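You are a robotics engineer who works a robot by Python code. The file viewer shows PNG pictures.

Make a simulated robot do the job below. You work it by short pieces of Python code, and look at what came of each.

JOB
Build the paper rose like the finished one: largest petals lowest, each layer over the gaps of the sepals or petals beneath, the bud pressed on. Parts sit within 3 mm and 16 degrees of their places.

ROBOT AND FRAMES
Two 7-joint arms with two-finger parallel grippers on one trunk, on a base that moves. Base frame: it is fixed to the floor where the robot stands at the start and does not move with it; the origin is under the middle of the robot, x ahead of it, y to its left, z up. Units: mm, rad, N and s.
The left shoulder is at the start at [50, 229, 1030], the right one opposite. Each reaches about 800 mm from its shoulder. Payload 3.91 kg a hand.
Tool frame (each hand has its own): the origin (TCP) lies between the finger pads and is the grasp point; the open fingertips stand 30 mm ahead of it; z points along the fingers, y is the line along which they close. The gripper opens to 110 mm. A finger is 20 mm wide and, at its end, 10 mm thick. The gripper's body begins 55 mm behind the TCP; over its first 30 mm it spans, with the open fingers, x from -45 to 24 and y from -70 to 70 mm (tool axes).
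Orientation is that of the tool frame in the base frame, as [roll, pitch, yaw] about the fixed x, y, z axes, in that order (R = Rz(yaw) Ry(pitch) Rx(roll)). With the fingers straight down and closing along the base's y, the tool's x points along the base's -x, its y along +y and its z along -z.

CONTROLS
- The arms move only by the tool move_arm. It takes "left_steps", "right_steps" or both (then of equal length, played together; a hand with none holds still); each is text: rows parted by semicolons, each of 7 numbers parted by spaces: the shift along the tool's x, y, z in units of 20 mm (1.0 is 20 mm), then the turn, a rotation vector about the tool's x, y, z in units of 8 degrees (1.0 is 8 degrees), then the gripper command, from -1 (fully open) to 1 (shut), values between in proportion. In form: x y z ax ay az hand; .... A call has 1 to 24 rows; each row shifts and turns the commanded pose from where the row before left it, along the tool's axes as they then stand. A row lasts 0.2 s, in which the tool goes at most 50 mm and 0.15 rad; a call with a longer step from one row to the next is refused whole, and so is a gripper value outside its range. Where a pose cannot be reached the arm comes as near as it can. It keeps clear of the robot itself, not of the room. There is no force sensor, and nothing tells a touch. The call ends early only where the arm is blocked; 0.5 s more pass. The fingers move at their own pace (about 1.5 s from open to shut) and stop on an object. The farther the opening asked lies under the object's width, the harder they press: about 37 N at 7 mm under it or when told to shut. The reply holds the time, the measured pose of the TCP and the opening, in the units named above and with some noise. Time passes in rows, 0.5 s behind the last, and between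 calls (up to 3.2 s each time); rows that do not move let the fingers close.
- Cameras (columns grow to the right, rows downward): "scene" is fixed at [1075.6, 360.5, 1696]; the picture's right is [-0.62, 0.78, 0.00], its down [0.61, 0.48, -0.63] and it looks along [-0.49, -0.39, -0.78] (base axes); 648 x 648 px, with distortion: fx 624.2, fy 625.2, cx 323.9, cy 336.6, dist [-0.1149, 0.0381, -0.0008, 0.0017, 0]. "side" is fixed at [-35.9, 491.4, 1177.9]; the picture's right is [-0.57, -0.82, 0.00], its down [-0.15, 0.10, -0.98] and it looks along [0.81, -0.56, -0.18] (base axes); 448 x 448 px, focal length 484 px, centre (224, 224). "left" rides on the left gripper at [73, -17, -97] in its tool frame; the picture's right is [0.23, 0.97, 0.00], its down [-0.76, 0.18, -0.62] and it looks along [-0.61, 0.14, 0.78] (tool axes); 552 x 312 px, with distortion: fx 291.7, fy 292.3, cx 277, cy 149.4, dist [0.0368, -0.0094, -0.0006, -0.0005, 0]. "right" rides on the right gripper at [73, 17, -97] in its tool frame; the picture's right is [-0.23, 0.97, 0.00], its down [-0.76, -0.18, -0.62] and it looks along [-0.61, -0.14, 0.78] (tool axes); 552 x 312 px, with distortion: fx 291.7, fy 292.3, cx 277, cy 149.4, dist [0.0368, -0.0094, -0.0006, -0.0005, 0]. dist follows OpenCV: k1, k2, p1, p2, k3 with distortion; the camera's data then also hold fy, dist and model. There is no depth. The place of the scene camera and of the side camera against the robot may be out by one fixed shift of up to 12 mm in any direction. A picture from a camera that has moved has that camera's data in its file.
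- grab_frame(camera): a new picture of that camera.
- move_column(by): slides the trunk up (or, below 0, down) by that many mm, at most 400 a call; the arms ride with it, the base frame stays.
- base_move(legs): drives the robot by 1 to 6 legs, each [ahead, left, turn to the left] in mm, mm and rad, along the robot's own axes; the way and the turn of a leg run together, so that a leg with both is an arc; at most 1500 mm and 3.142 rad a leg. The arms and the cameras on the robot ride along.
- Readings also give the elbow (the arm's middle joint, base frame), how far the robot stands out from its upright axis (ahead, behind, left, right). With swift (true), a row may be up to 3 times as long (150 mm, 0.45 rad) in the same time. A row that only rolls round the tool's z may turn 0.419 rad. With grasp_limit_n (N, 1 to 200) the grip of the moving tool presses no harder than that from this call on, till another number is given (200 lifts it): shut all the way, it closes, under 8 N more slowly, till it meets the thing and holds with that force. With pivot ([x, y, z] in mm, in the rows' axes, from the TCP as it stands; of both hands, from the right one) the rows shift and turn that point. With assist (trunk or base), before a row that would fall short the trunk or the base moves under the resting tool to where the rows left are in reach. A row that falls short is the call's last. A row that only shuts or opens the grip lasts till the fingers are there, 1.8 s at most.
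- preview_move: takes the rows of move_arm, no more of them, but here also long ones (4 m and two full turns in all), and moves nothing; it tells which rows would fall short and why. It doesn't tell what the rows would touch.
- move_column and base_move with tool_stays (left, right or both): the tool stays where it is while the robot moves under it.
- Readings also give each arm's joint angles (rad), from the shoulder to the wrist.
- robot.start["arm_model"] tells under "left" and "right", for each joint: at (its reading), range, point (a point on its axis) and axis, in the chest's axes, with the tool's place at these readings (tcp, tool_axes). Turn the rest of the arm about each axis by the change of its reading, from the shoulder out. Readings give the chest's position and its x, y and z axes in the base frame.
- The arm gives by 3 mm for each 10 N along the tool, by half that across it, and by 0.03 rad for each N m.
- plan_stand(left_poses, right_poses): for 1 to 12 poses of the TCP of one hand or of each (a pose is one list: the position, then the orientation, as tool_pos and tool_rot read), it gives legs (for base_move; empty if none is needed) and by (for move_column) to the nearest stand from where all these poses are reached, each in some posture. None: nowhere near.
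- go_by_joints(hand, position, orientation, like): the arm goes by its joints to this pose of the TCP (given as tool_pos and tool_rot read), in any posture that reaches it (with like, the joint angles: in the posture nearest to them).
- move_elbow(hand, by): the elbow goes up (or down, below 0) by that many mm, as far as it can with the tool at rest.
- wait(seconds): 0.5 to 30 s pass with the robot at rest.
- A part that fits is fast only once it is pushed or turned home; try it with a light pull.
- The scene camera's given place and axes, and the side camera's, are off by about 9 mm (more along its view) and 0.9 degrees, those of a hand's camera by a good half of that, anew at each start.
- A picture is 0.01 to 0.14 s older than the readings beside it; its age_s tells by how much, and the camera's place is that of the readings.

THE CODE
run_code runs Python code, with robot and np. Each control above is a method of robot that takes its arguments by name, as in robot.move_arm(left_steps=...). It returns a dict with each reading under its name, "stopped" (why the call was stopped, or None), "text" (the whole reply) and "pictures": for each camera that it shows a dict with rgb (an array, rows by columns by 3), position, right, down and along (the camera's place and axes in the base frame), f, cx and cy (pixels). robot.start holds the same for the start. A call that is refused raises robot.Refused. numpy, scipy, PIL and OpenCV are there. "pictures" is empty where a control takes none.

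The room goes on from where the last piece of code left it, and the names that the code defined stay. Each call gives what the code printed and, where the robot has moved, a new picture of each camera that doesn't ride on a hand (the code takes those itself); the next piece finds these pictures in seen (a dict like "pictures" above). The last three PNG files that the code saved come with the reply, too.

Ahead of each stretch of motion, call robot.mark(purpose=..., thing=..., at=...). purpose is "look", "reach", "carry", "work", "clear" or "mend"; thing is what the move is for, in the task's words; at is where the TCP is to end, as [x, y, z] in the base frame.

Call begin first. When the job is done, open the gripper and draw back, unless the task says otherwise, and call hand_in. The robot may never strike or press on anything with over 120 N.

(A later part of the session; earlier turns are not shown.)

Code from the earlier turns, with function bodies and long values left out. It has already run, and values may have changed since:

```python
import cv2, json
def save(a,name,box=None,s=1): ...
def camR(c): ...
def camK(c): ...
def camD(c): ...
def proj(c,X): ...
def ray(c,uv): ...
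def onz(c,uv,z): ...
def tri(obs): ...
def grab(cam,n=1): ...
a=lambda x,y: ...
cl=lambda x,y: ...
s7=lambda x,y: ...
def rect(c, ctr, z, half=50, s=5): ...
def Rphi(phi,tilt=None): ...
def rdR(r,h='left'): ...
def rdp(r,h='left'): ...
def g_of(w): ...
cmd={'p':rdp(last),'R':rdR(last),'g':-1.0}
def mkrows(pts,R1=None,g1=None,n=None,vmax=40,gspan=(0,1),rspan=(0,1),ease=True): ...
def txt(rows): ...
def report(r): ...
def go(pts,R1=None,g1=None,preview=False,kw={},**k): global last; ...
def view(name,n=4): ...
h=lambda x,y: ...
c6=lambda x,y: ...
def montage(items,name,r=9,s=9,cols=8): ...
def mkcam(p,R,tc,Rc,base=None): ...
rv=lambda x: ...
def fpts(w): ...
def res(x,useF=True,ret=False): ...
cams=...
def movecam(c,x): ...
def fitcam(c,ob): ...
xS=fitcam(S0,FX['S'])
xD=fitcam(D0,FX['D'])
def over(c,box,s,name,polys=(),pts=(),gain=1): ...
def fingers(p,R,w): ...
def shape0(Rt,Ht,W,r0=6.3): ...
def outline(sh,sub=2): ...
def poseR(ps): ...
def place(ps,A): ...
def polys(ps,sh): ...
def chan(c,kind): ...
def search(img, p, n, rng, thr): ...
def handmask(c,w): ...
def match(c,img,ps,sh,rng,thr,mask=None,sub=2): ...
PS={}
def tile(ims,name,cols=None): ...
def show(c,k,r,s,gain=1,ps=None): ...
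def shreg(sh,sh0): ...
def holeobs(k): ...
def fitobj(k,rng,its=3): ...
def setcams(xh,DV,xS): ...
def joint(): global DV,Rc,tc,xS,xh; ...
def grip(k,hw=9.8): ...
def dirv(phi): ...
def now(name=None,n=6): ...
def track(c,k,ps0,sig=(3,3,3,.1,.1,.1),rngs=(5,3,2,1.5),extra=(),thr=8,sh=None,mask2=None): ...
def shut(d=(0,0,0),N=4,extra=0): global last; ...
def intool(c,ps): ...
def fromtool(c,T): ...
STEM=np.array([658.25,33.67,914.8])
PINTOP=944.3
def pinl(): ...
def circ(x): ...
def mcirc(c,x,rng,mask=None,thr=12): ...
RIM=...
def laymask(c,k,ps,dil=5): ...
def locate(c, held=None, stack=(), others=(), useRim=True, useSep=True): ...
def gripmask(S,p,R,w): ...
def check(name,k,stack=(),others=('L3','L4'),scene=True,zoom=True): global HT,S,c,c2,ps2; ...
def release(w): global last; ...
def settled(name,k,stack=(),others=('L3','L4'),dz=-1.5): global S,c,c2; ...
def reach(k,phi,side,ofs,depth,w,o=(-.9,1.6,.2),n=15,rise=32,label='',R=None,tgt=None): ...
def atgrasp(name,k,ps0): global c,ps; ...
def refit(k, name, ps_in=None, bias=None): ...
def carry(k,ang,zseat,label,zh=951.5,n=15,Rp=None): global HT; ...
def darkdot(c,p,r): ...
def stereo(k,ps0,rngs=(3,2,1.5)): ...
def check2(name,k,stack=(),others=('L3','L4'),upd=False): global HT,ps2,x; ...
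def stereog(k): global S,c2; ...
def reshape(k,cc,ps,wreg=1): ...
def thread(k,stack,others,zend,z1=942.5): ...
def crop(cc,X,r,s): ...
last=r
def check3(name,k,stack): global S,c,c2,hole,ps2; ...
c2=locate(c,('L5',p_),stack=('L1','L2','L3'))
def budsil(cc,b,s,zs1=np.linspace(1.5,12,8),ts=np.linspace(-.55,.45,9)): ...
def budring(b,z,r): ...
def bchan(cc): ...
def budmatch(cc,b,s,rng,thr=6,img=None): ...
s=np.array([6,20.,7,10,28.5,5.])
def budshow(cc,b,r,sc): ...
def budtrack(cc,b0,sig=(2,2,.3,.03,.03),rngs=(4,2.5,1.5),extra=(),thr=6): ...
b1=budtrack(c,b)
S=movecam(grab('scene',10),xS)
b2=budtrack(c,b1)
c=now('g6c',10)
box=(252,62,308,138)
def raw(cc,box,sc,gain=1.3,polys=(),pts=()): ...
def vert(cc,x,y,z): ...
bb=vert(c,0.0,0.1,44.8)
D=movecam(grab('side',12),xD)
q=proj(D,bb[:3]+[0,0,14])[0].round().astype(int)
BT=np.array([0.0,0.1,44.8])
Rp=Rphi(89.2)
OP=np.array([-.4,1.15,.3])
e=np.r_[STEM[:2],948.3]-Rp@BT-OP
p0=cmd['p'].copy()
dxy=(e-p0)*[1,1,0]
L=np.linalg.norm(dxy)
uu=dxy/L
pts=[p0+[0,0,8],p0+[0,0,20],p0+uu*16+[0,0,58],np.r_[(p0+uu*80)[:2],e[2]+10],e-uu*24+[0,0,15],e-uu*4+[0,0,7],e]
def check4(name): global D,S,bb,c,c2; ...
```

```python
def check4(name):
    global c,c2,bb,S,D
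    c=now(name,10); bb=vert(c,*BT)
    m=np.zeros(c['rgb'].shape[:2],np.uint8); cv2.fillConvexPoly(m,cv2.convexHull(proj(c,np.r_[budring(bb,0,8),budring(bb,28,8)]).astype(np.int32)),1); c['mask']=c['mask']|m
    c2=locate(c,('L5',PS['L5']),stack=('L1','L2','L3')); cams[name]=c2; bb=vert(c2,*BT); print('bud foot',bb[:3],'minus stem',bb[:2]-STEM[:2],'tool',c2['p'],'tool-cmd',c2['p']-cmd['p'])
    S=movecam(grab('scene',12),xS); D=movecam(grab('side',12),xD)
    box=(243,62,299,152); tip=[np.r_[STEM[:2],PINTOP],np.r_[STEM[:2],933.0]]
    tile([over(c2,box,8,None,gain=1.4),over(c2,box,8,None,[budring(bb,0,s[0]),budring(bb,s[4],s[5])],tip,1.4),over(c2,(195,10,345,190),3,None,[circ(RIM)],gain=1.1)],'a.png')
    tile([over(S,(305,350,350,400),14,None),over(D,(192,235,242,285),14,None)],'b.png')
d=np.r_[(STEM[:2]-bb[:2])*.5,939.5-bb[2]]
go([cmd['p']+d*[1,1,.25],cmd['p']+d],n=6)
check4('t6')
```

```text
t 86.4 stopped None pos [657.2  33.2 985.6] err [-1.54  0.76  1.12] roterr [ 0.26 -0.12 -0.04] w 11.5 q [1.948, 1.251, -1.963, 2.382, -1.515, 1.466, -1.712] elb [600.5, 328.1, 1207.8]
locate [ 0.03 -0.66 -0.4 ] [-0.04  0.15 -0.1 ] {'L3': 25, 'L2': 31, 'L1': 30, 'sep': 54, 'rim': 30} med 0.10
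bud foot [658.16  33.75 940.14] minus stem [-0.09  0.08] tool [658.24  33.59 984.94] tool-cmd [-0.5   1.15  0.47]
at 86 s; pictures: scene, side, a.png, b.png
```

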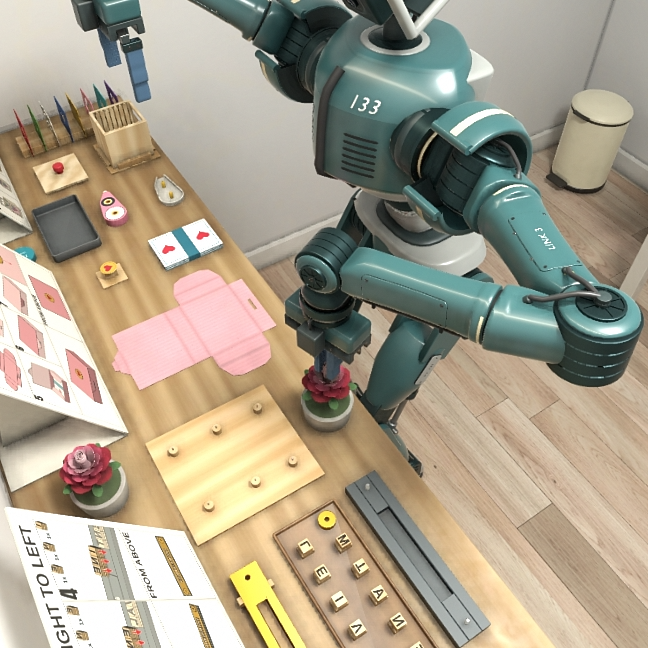

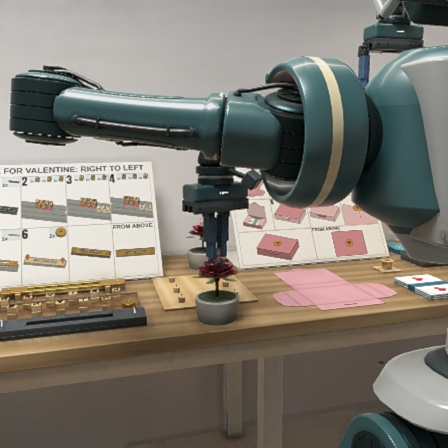

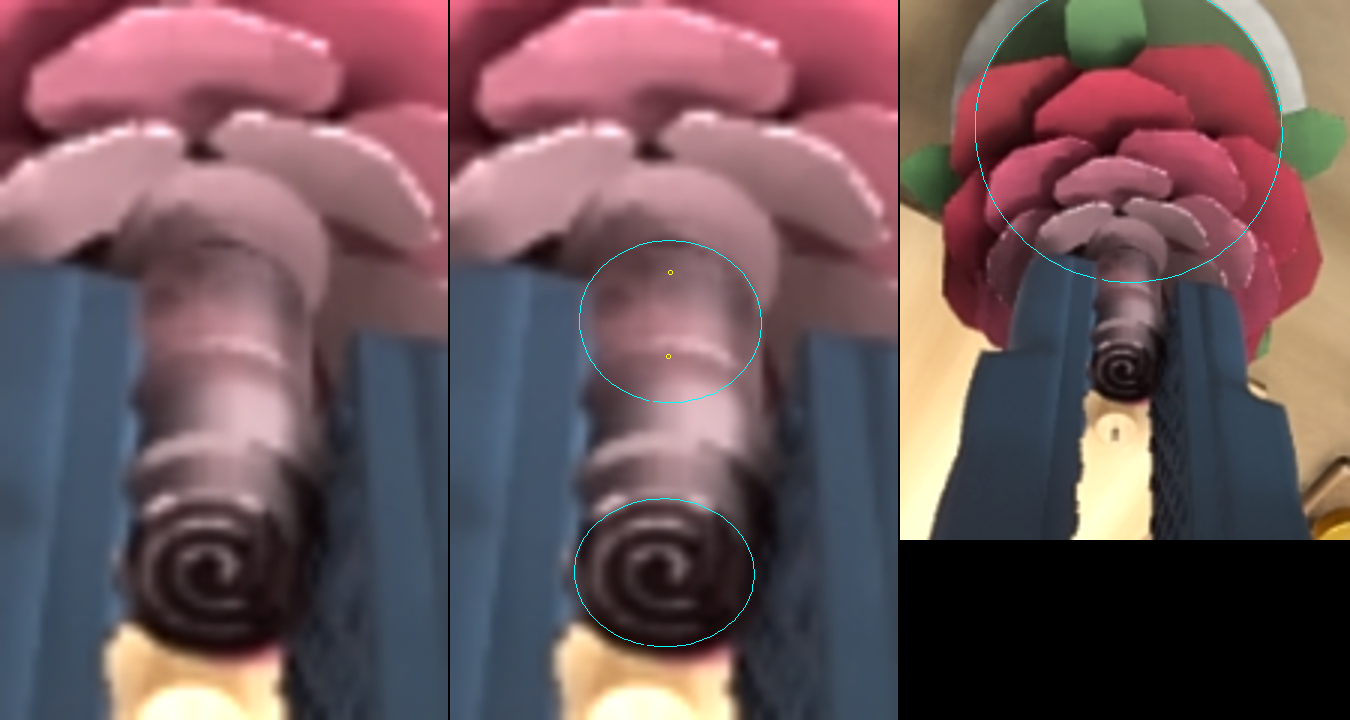

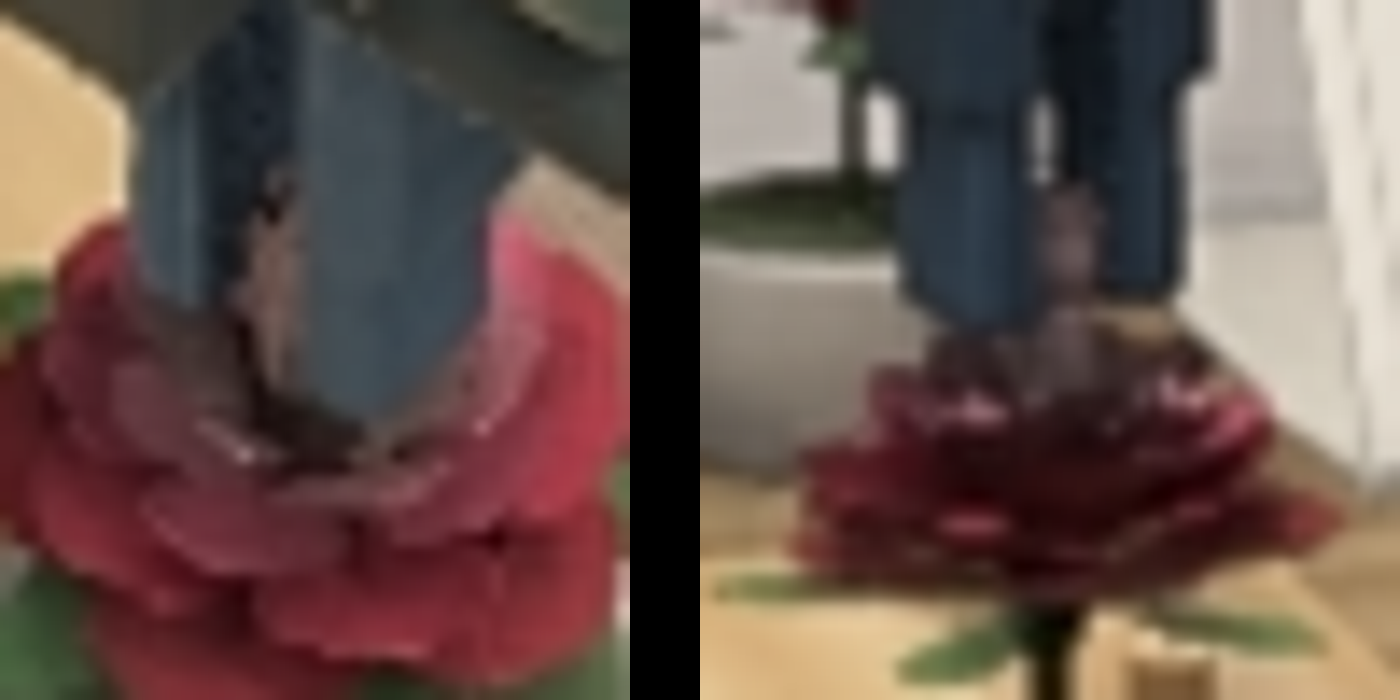

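```python
robot.mark(purpose='work',thing='bud',at=[658.3,33.6,977.5])
go([cmd['p']+[0,0,-9.5]],n=7,kw=dict(grasp_limit_n=22))
check4('u6')
```

```text
t 87.9 stopped None pos [658.1  32.6 977.2] err [-0.64  0.16  2.22] roterr [ 0.09 -0.17 -0.09] w 11.2 q [1.948, 1.246, -2.0, 2.382, -1.545, 1.438, -1.709] elb [600.0, 327.8, 1206.7]
locate [ 0.17 -0.06  0.93] [-0.16 -0.03 -0.08] {'L3': 29, 'L2': 32, 'L1': 30, 'sep': 54, 'rim': 33} med 0.17
bud foot [658.73  33.41 933.07] minus stem [ 0.48 -0.26] tool [658.62  33.4  977.87] tool-cmd [-0.12  0.96  2.89]
at 88 s; pictures: scene, side, a.png, b.png
```

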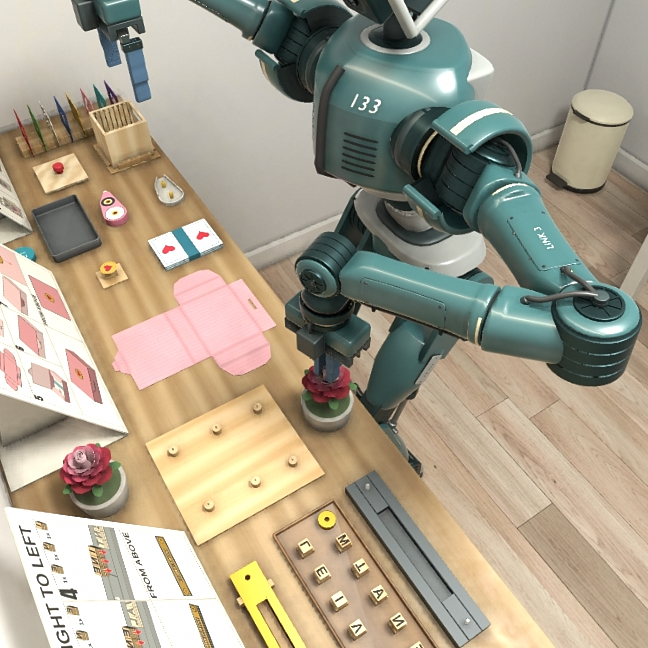

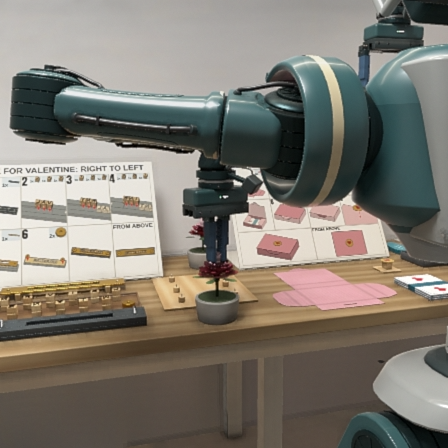

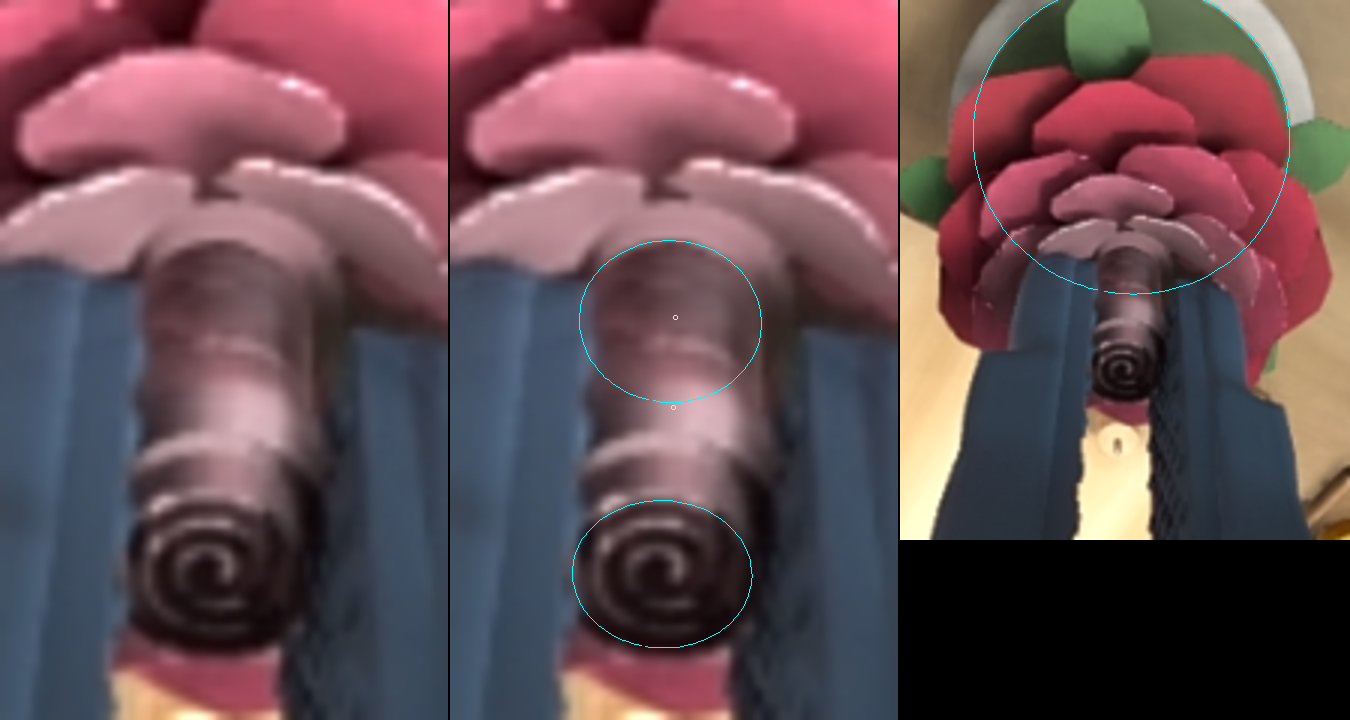

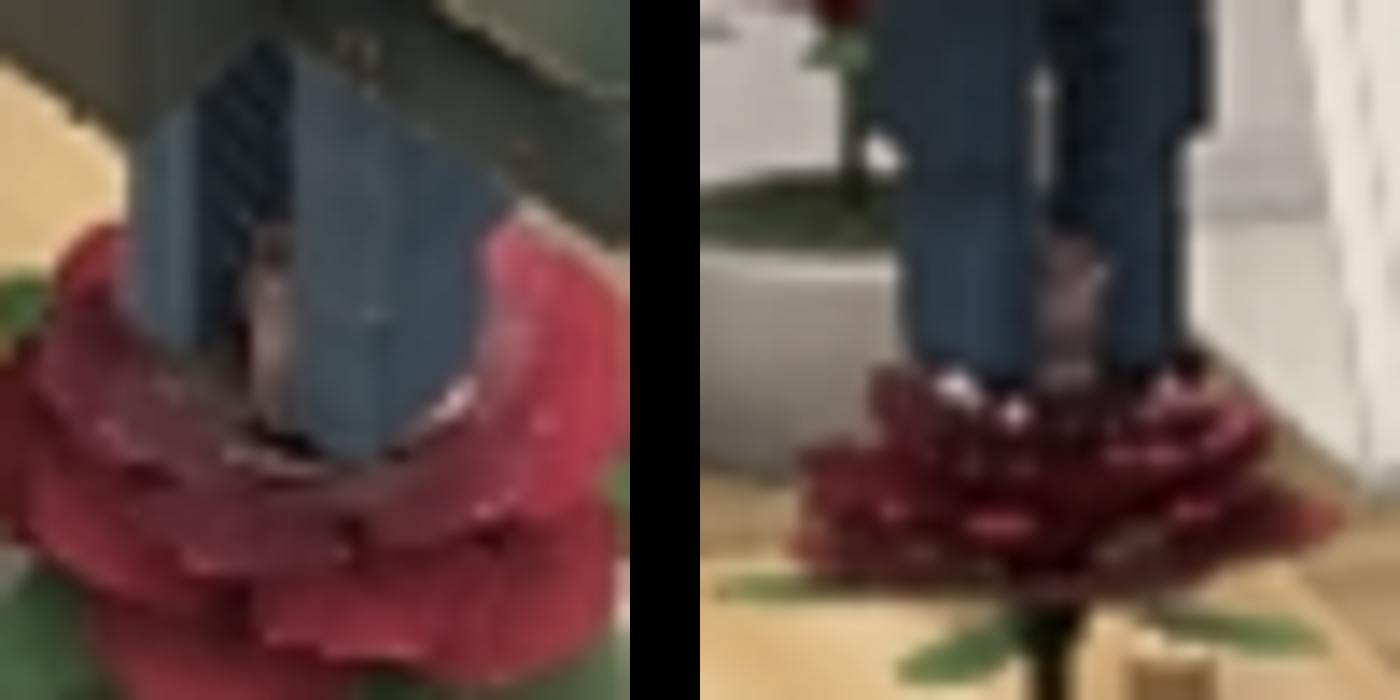

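```python
go([cmd['p']+[0,0,7.0]],n=6,kw=dict(grasp_limit_n=1.5))
check4('w6')
box=(243,62,299,162)
tile([over(cams[k],box,7,None,gain=1.4) for k in('t6','u6','w6')],'c.png')
```

```text
t 89.4 stopped None pos [658.7  34.3 984.6] err [-0.04  1.86  2.62] roterr [-0.15  0.12 -0.21] w 11.9 q [1.957, 1.251, -1.988, 2.381, -1.524, 1.45, -1.717] elb [600.0, 326.9, 1207.6]
locate [-0.28 -0.94 -0.6 ] [-0.01  0.14 -0.08] {'L3': 27, 'L2': 34, 'L1': 31, 'sep': 52, 'rim': 30} med 0.13
bud foot [658.53  33.37 937.96] minus stem [ 0.28 -0.3 ] tool [658.66  33.32 982.76] tool-cmd [-0.08  0.89  0.79]
at 89 s; pictures: scene, side, a.png, b.png, c.png
```

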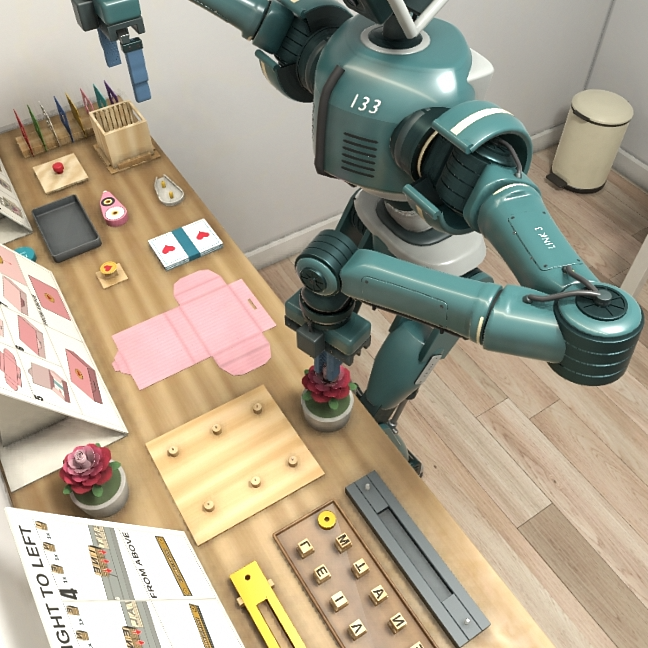

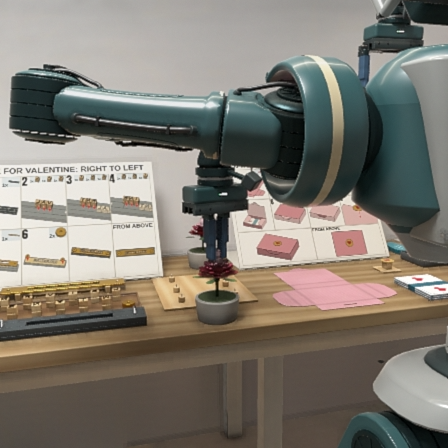

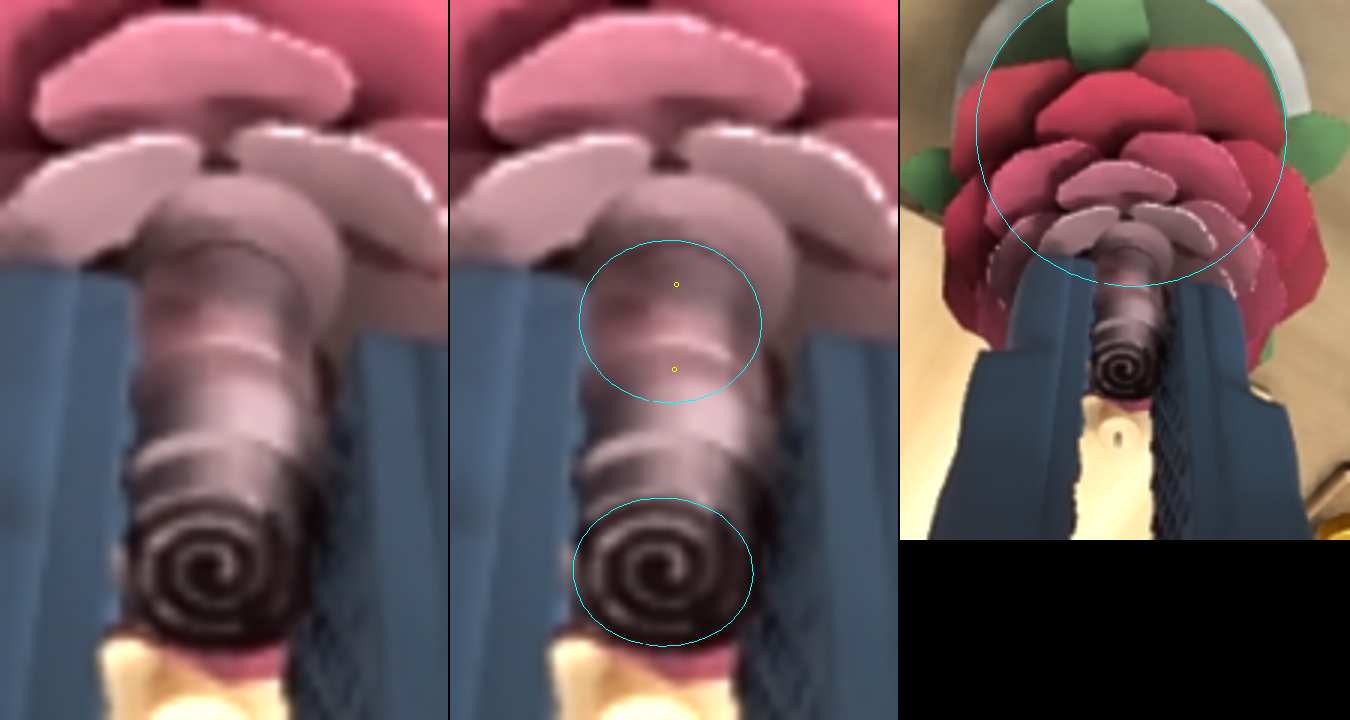

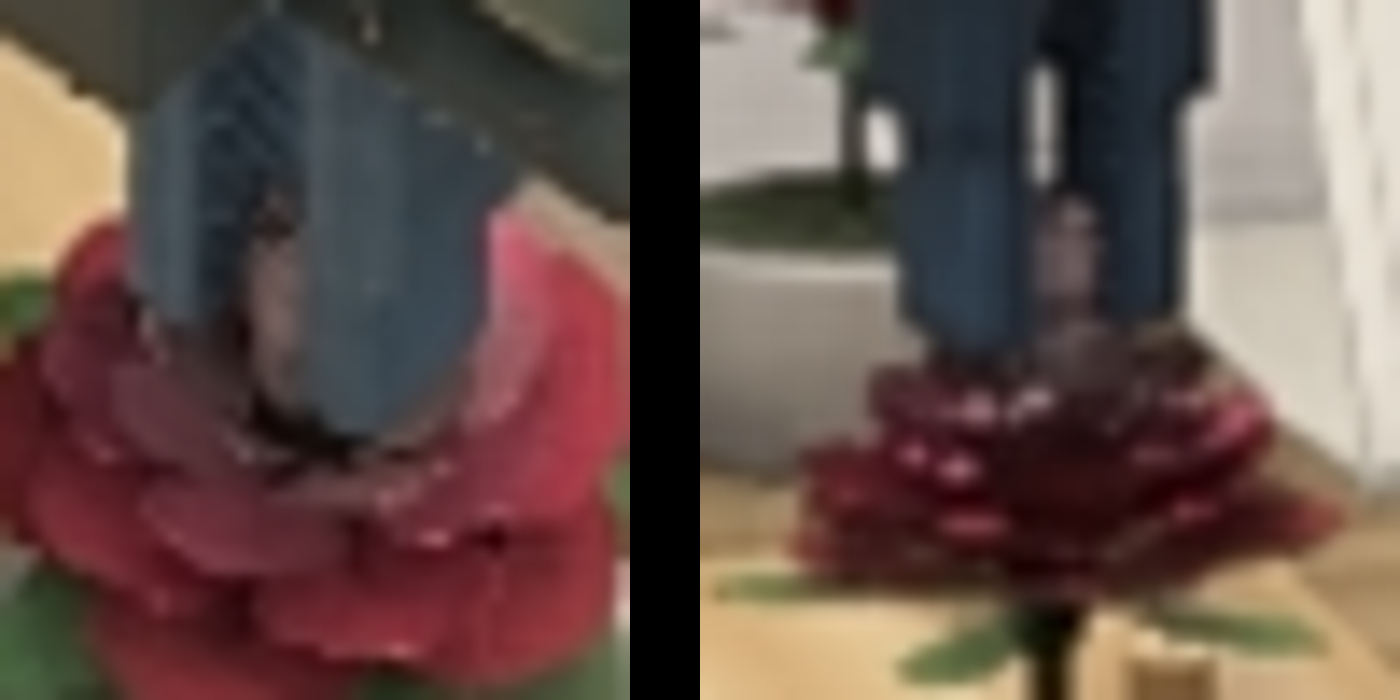

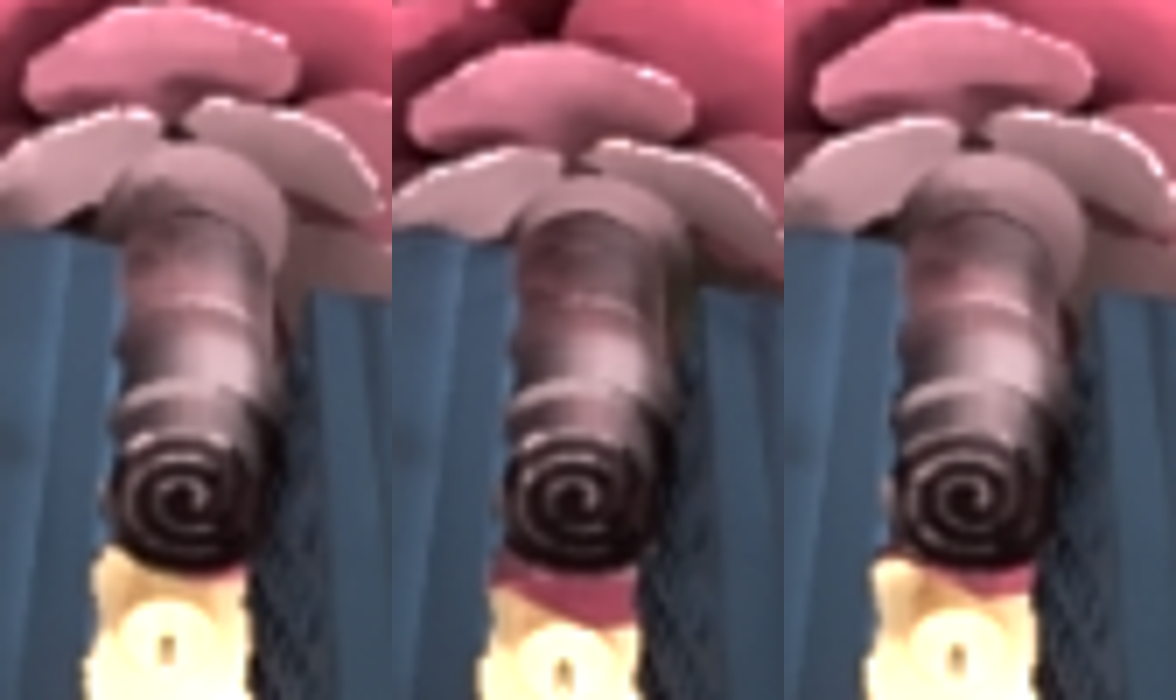

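```python
robot.mark(purpose='mend',thing='bud',at=[658.4,33.5,982.7])
release(20)
check4('x6')
box=(238,62,304,162)
def ringsat(z): 
    b_=np.r_[STEM[:2],z,0,0]; return [budring(b_,0,s[0]),budring(b_,s[4],s[5])]
tile([over(c2,box,7,None,gain=1.4),over(c2,box,7,None,ringsat(933),gain=1.4),over(cams['g6'],box,7,None,[budring(b1,0,s[0]),budring(b1,s[4],s[5])],gain=1.2)],'c.png')
```

```text
t 90.0 stopped None pos [658.7  34.3 984.7] err [-0.04  1.86  2.72] roterr [-0.15  0.12 -0.21] w 20.0 q [1.957, 1.251, -1.988, 2.381, -1.522, 1.45, -1.717] elb [600.0, 326.9, 1207.6]
locate [-0.32 -0.92 -0.45] [-0.02  0.13 -0.09] {'L3': 25, 'L2': 32, 'L1': 30, 'sep': 52, 'rim': 30} med 0.13
bud foot [658.49  33.38 938.18] minus stem [ 0.24 -0.29] tool [658.62  33.34 982.98] tool-cmd [-0.12  0.9   1.  ]
at 90 s; pictures: scene, side, a.png, b.png, c.png
```

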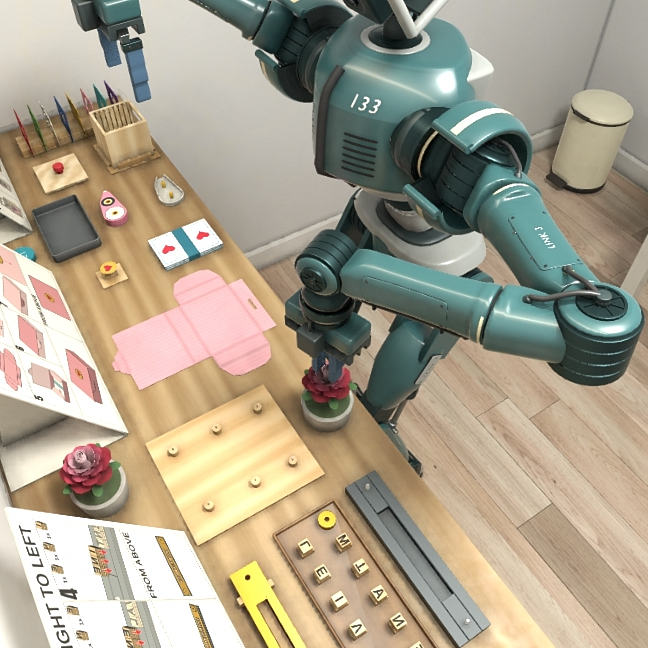

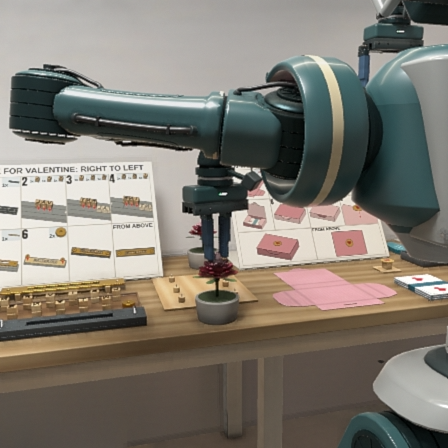

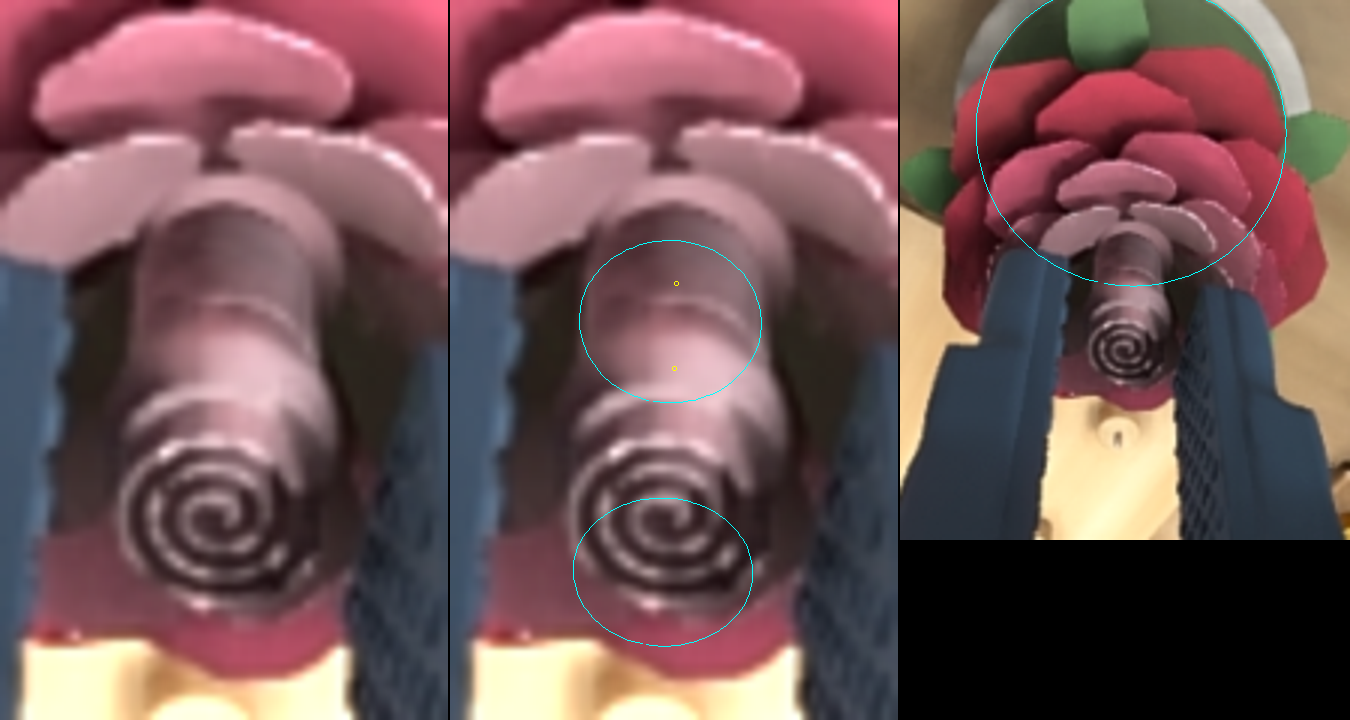

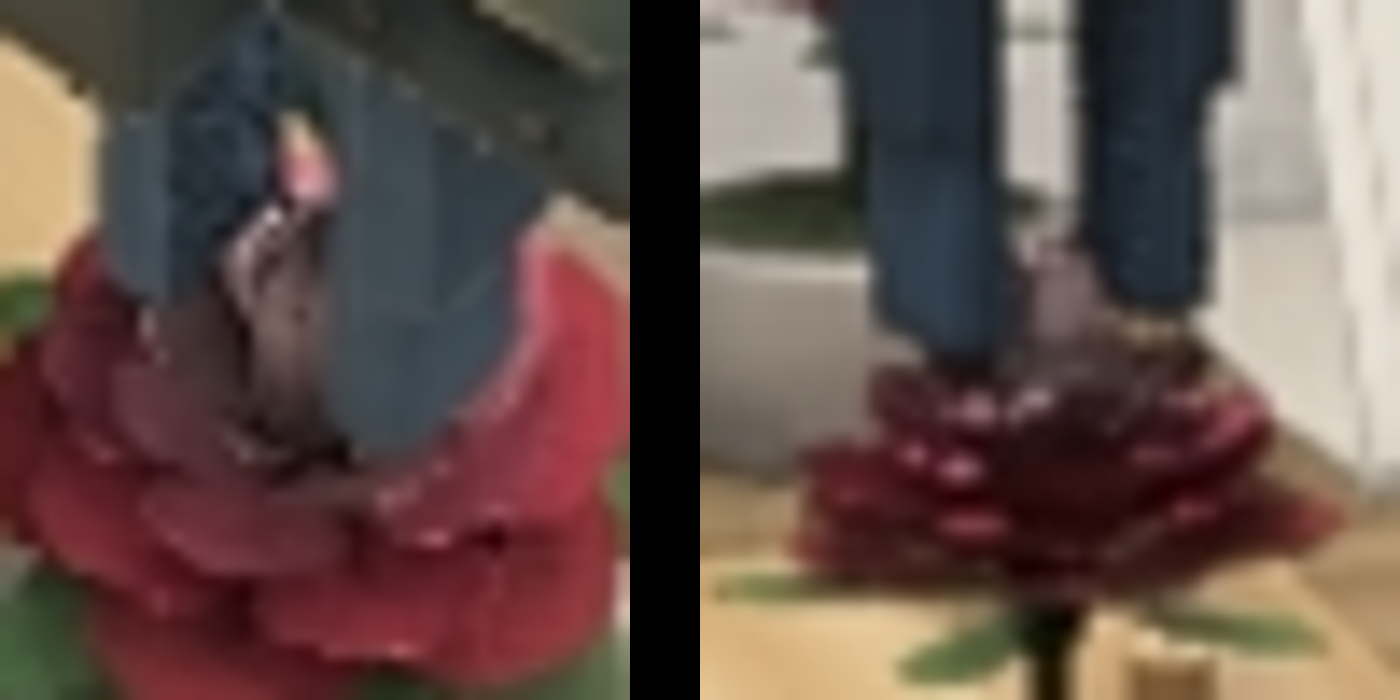

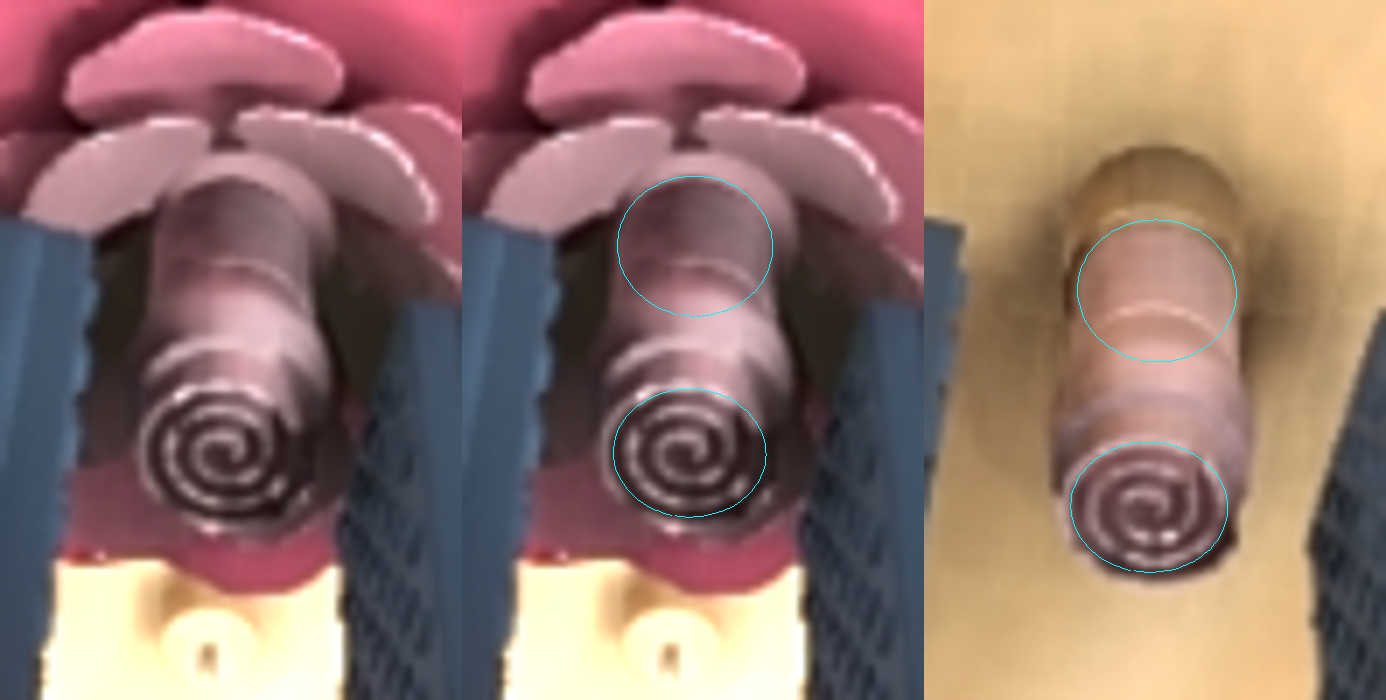

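```python
shut((0.3,0.25,0),25)
BT=np.array([0.0,0.1,50.0])
check4('y6')
robot.mark(purpose='work',thing='bud',at=[658.3,33.6,981.0])
go([cmd['p']+[0,0,-6.0]],n=6)
check4('z6')
box=(238,62,304,162)
tile([over(cams[k],box,7,None,gain=1.4) for k in('x6','y6','z6')],'c.png')
```

```text
t 91.0 stopped None pos [657.5  33.8 982.7] err [-0.95  1.11  0.72] roterr [-0.15  0.12 -0.21] w 11.0 q [1.957, 1.255, -1.988, 2.384, -1.524, 1.452, -1.717] elb [596.1, 329.3, 1207.3]
locate [ 0.25 -0.05  0.13] [-0.02  0.14 -0.1 ] {'L3': 29, 'L2': 34, 'L1': 30, 'sep': 58, 'rim': 32} med 0.12
bud foot [658.01  34.09 932.8 ] minus stem [-0.24  0.42] tool [658.16  34.06 982.8 ] tool-cmd [-0.28  1.37  0.82]
t 92.4 stopped None pos [657.6  34.6 981.4] err [-0.85  1.91  5.42] roterr [-0.04 -0.17 -0.04] w 11.1 q [1.95, 1.251, -1.986, 2.382, -1.531, 1.449, -1.716] elb [600.8, 326.1, 1207.0]
locate [ 0.17 -0.92  2.24] [-0.06  0.19 -0.14] {'L3': 28, 'L2': 32, 'L1': 31, 'sep': 56, 'rim': 30} med 0.15
bud foot [658.36  33.69 932.05] minus stem [0.11 0.02] tool [658.45  33.65 982.05] tool-cmd [0.01 0.96 6.08]
at 92 s; pictures: scene, side, a.png, b.png, c.png
```

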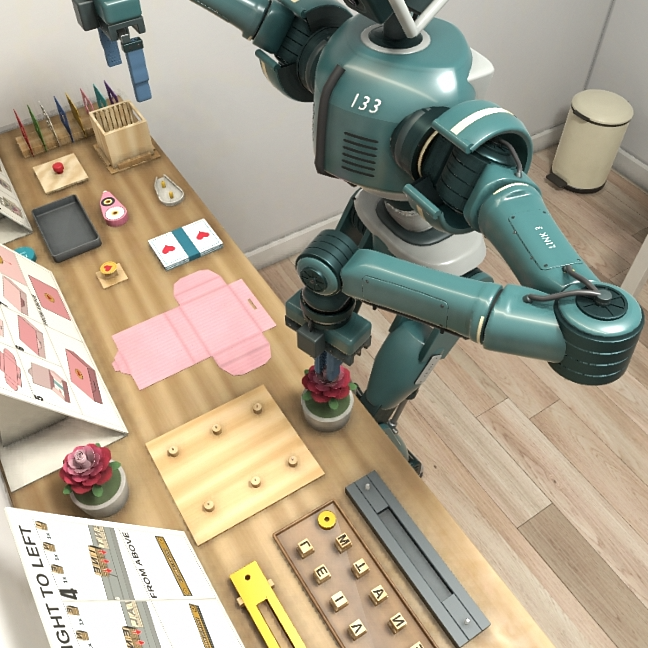

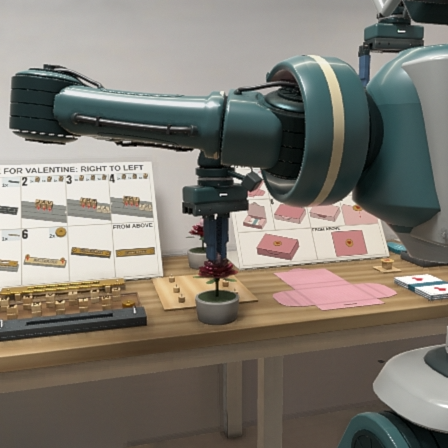

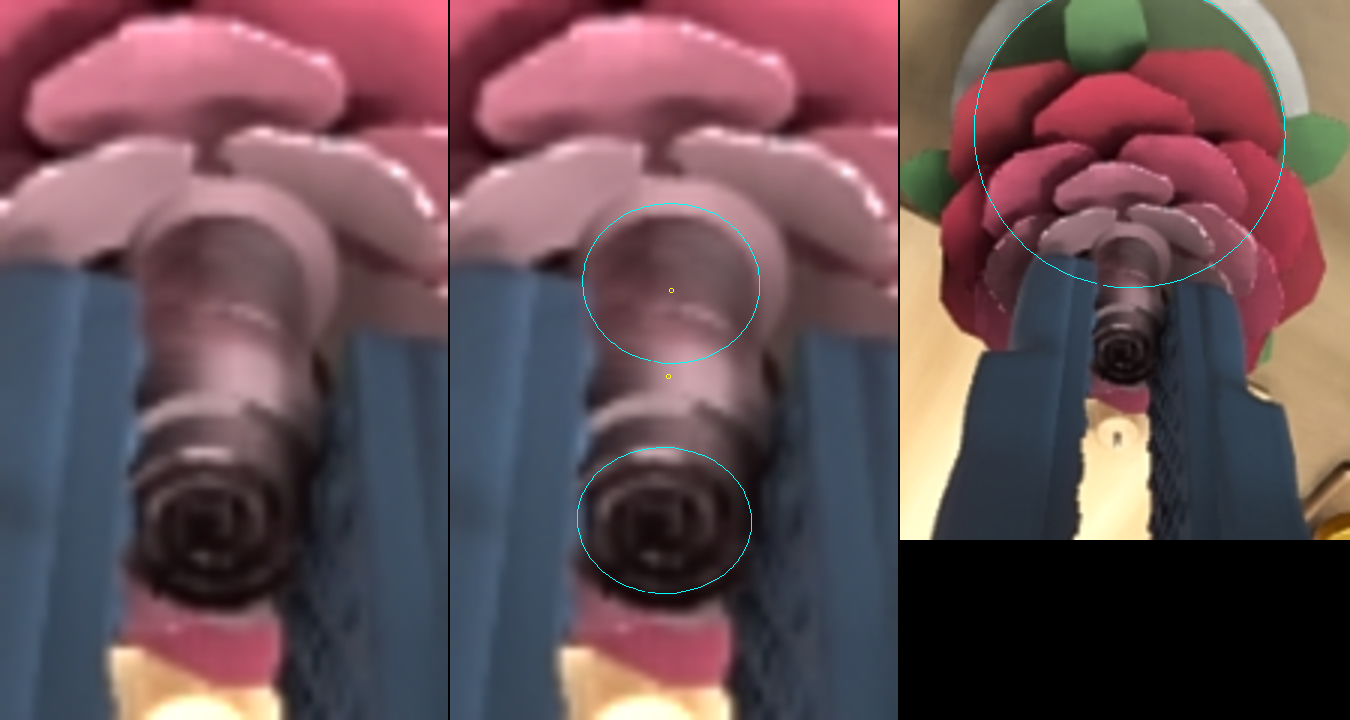

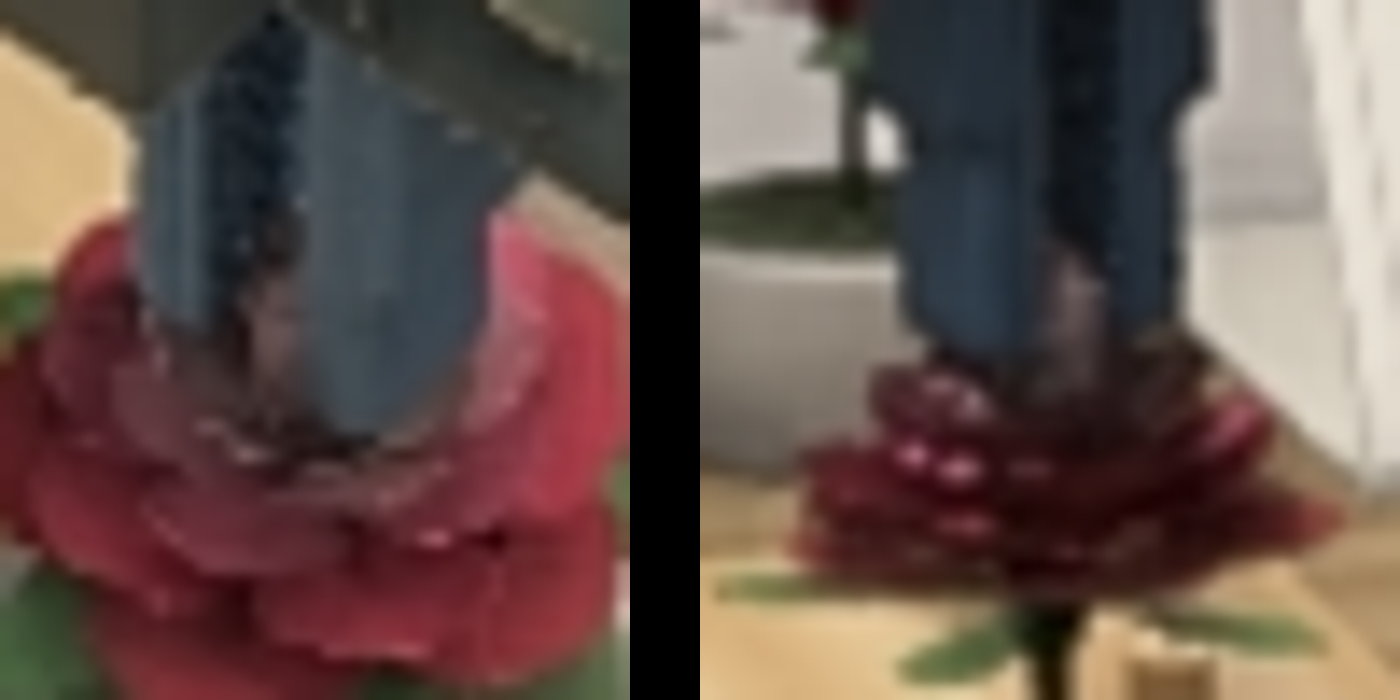

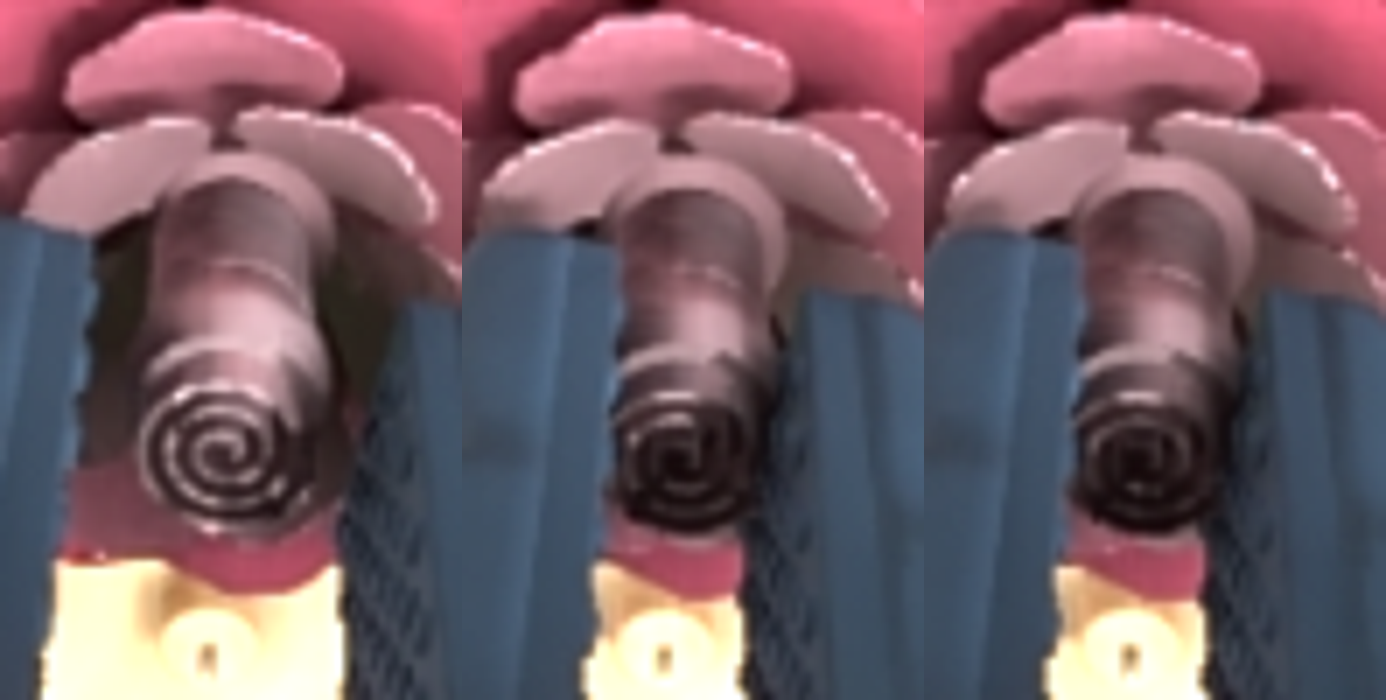

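```python
go([cmd['p']+[0,0,5.0]],n=3)
go([cmd['p']+[0,0,4.0]],n=4,kw=dict(grasp_limit_n=1.5))
check4('p6')
box=(238,62,304,162)
tile([over(cams[k],box,7,None,gain=1.4) for k in('x6','z6','p6')],'c.png')
```

```text
t 93.0 stopped None pos [657.8  34.7 981.5] err [-0.65  2.01  0.52] roterr [ 0.02 -0.   -0.04] w 11.0 q [1.951, 1.253, -1.984, 2.382, -1.527, 1.45, -1.716] elb [600.3, 328.3, 1207.7]
t 94.2 stopped None pos [656.6  34.8 985.4] err [-1.85  2.11  0.42] roterr [-0.09  0.06 -0.15] w 12.1 q [1.955, 1.255, -1.979, 2.384, -1.518, 1.457, -1.717] elb [595.9, 327.9, 1209.3]
locate [ 0.6  -0.76 -0.14] [ 0.04  0.19 -0.34] {'L3': 31, 'L2': 33, 'L1': 30, 'sep': 53, 'rim': 30} med 0.12
bud foot [657.91  33.81 934.48] minus stem [-0.34  0.14] tool [658.1   33.72 984.48] tool-cmd [-0.35  1.03 -0.5 ]
at 94 s; pictures: scene, side, a.png, b.png, c.png
```

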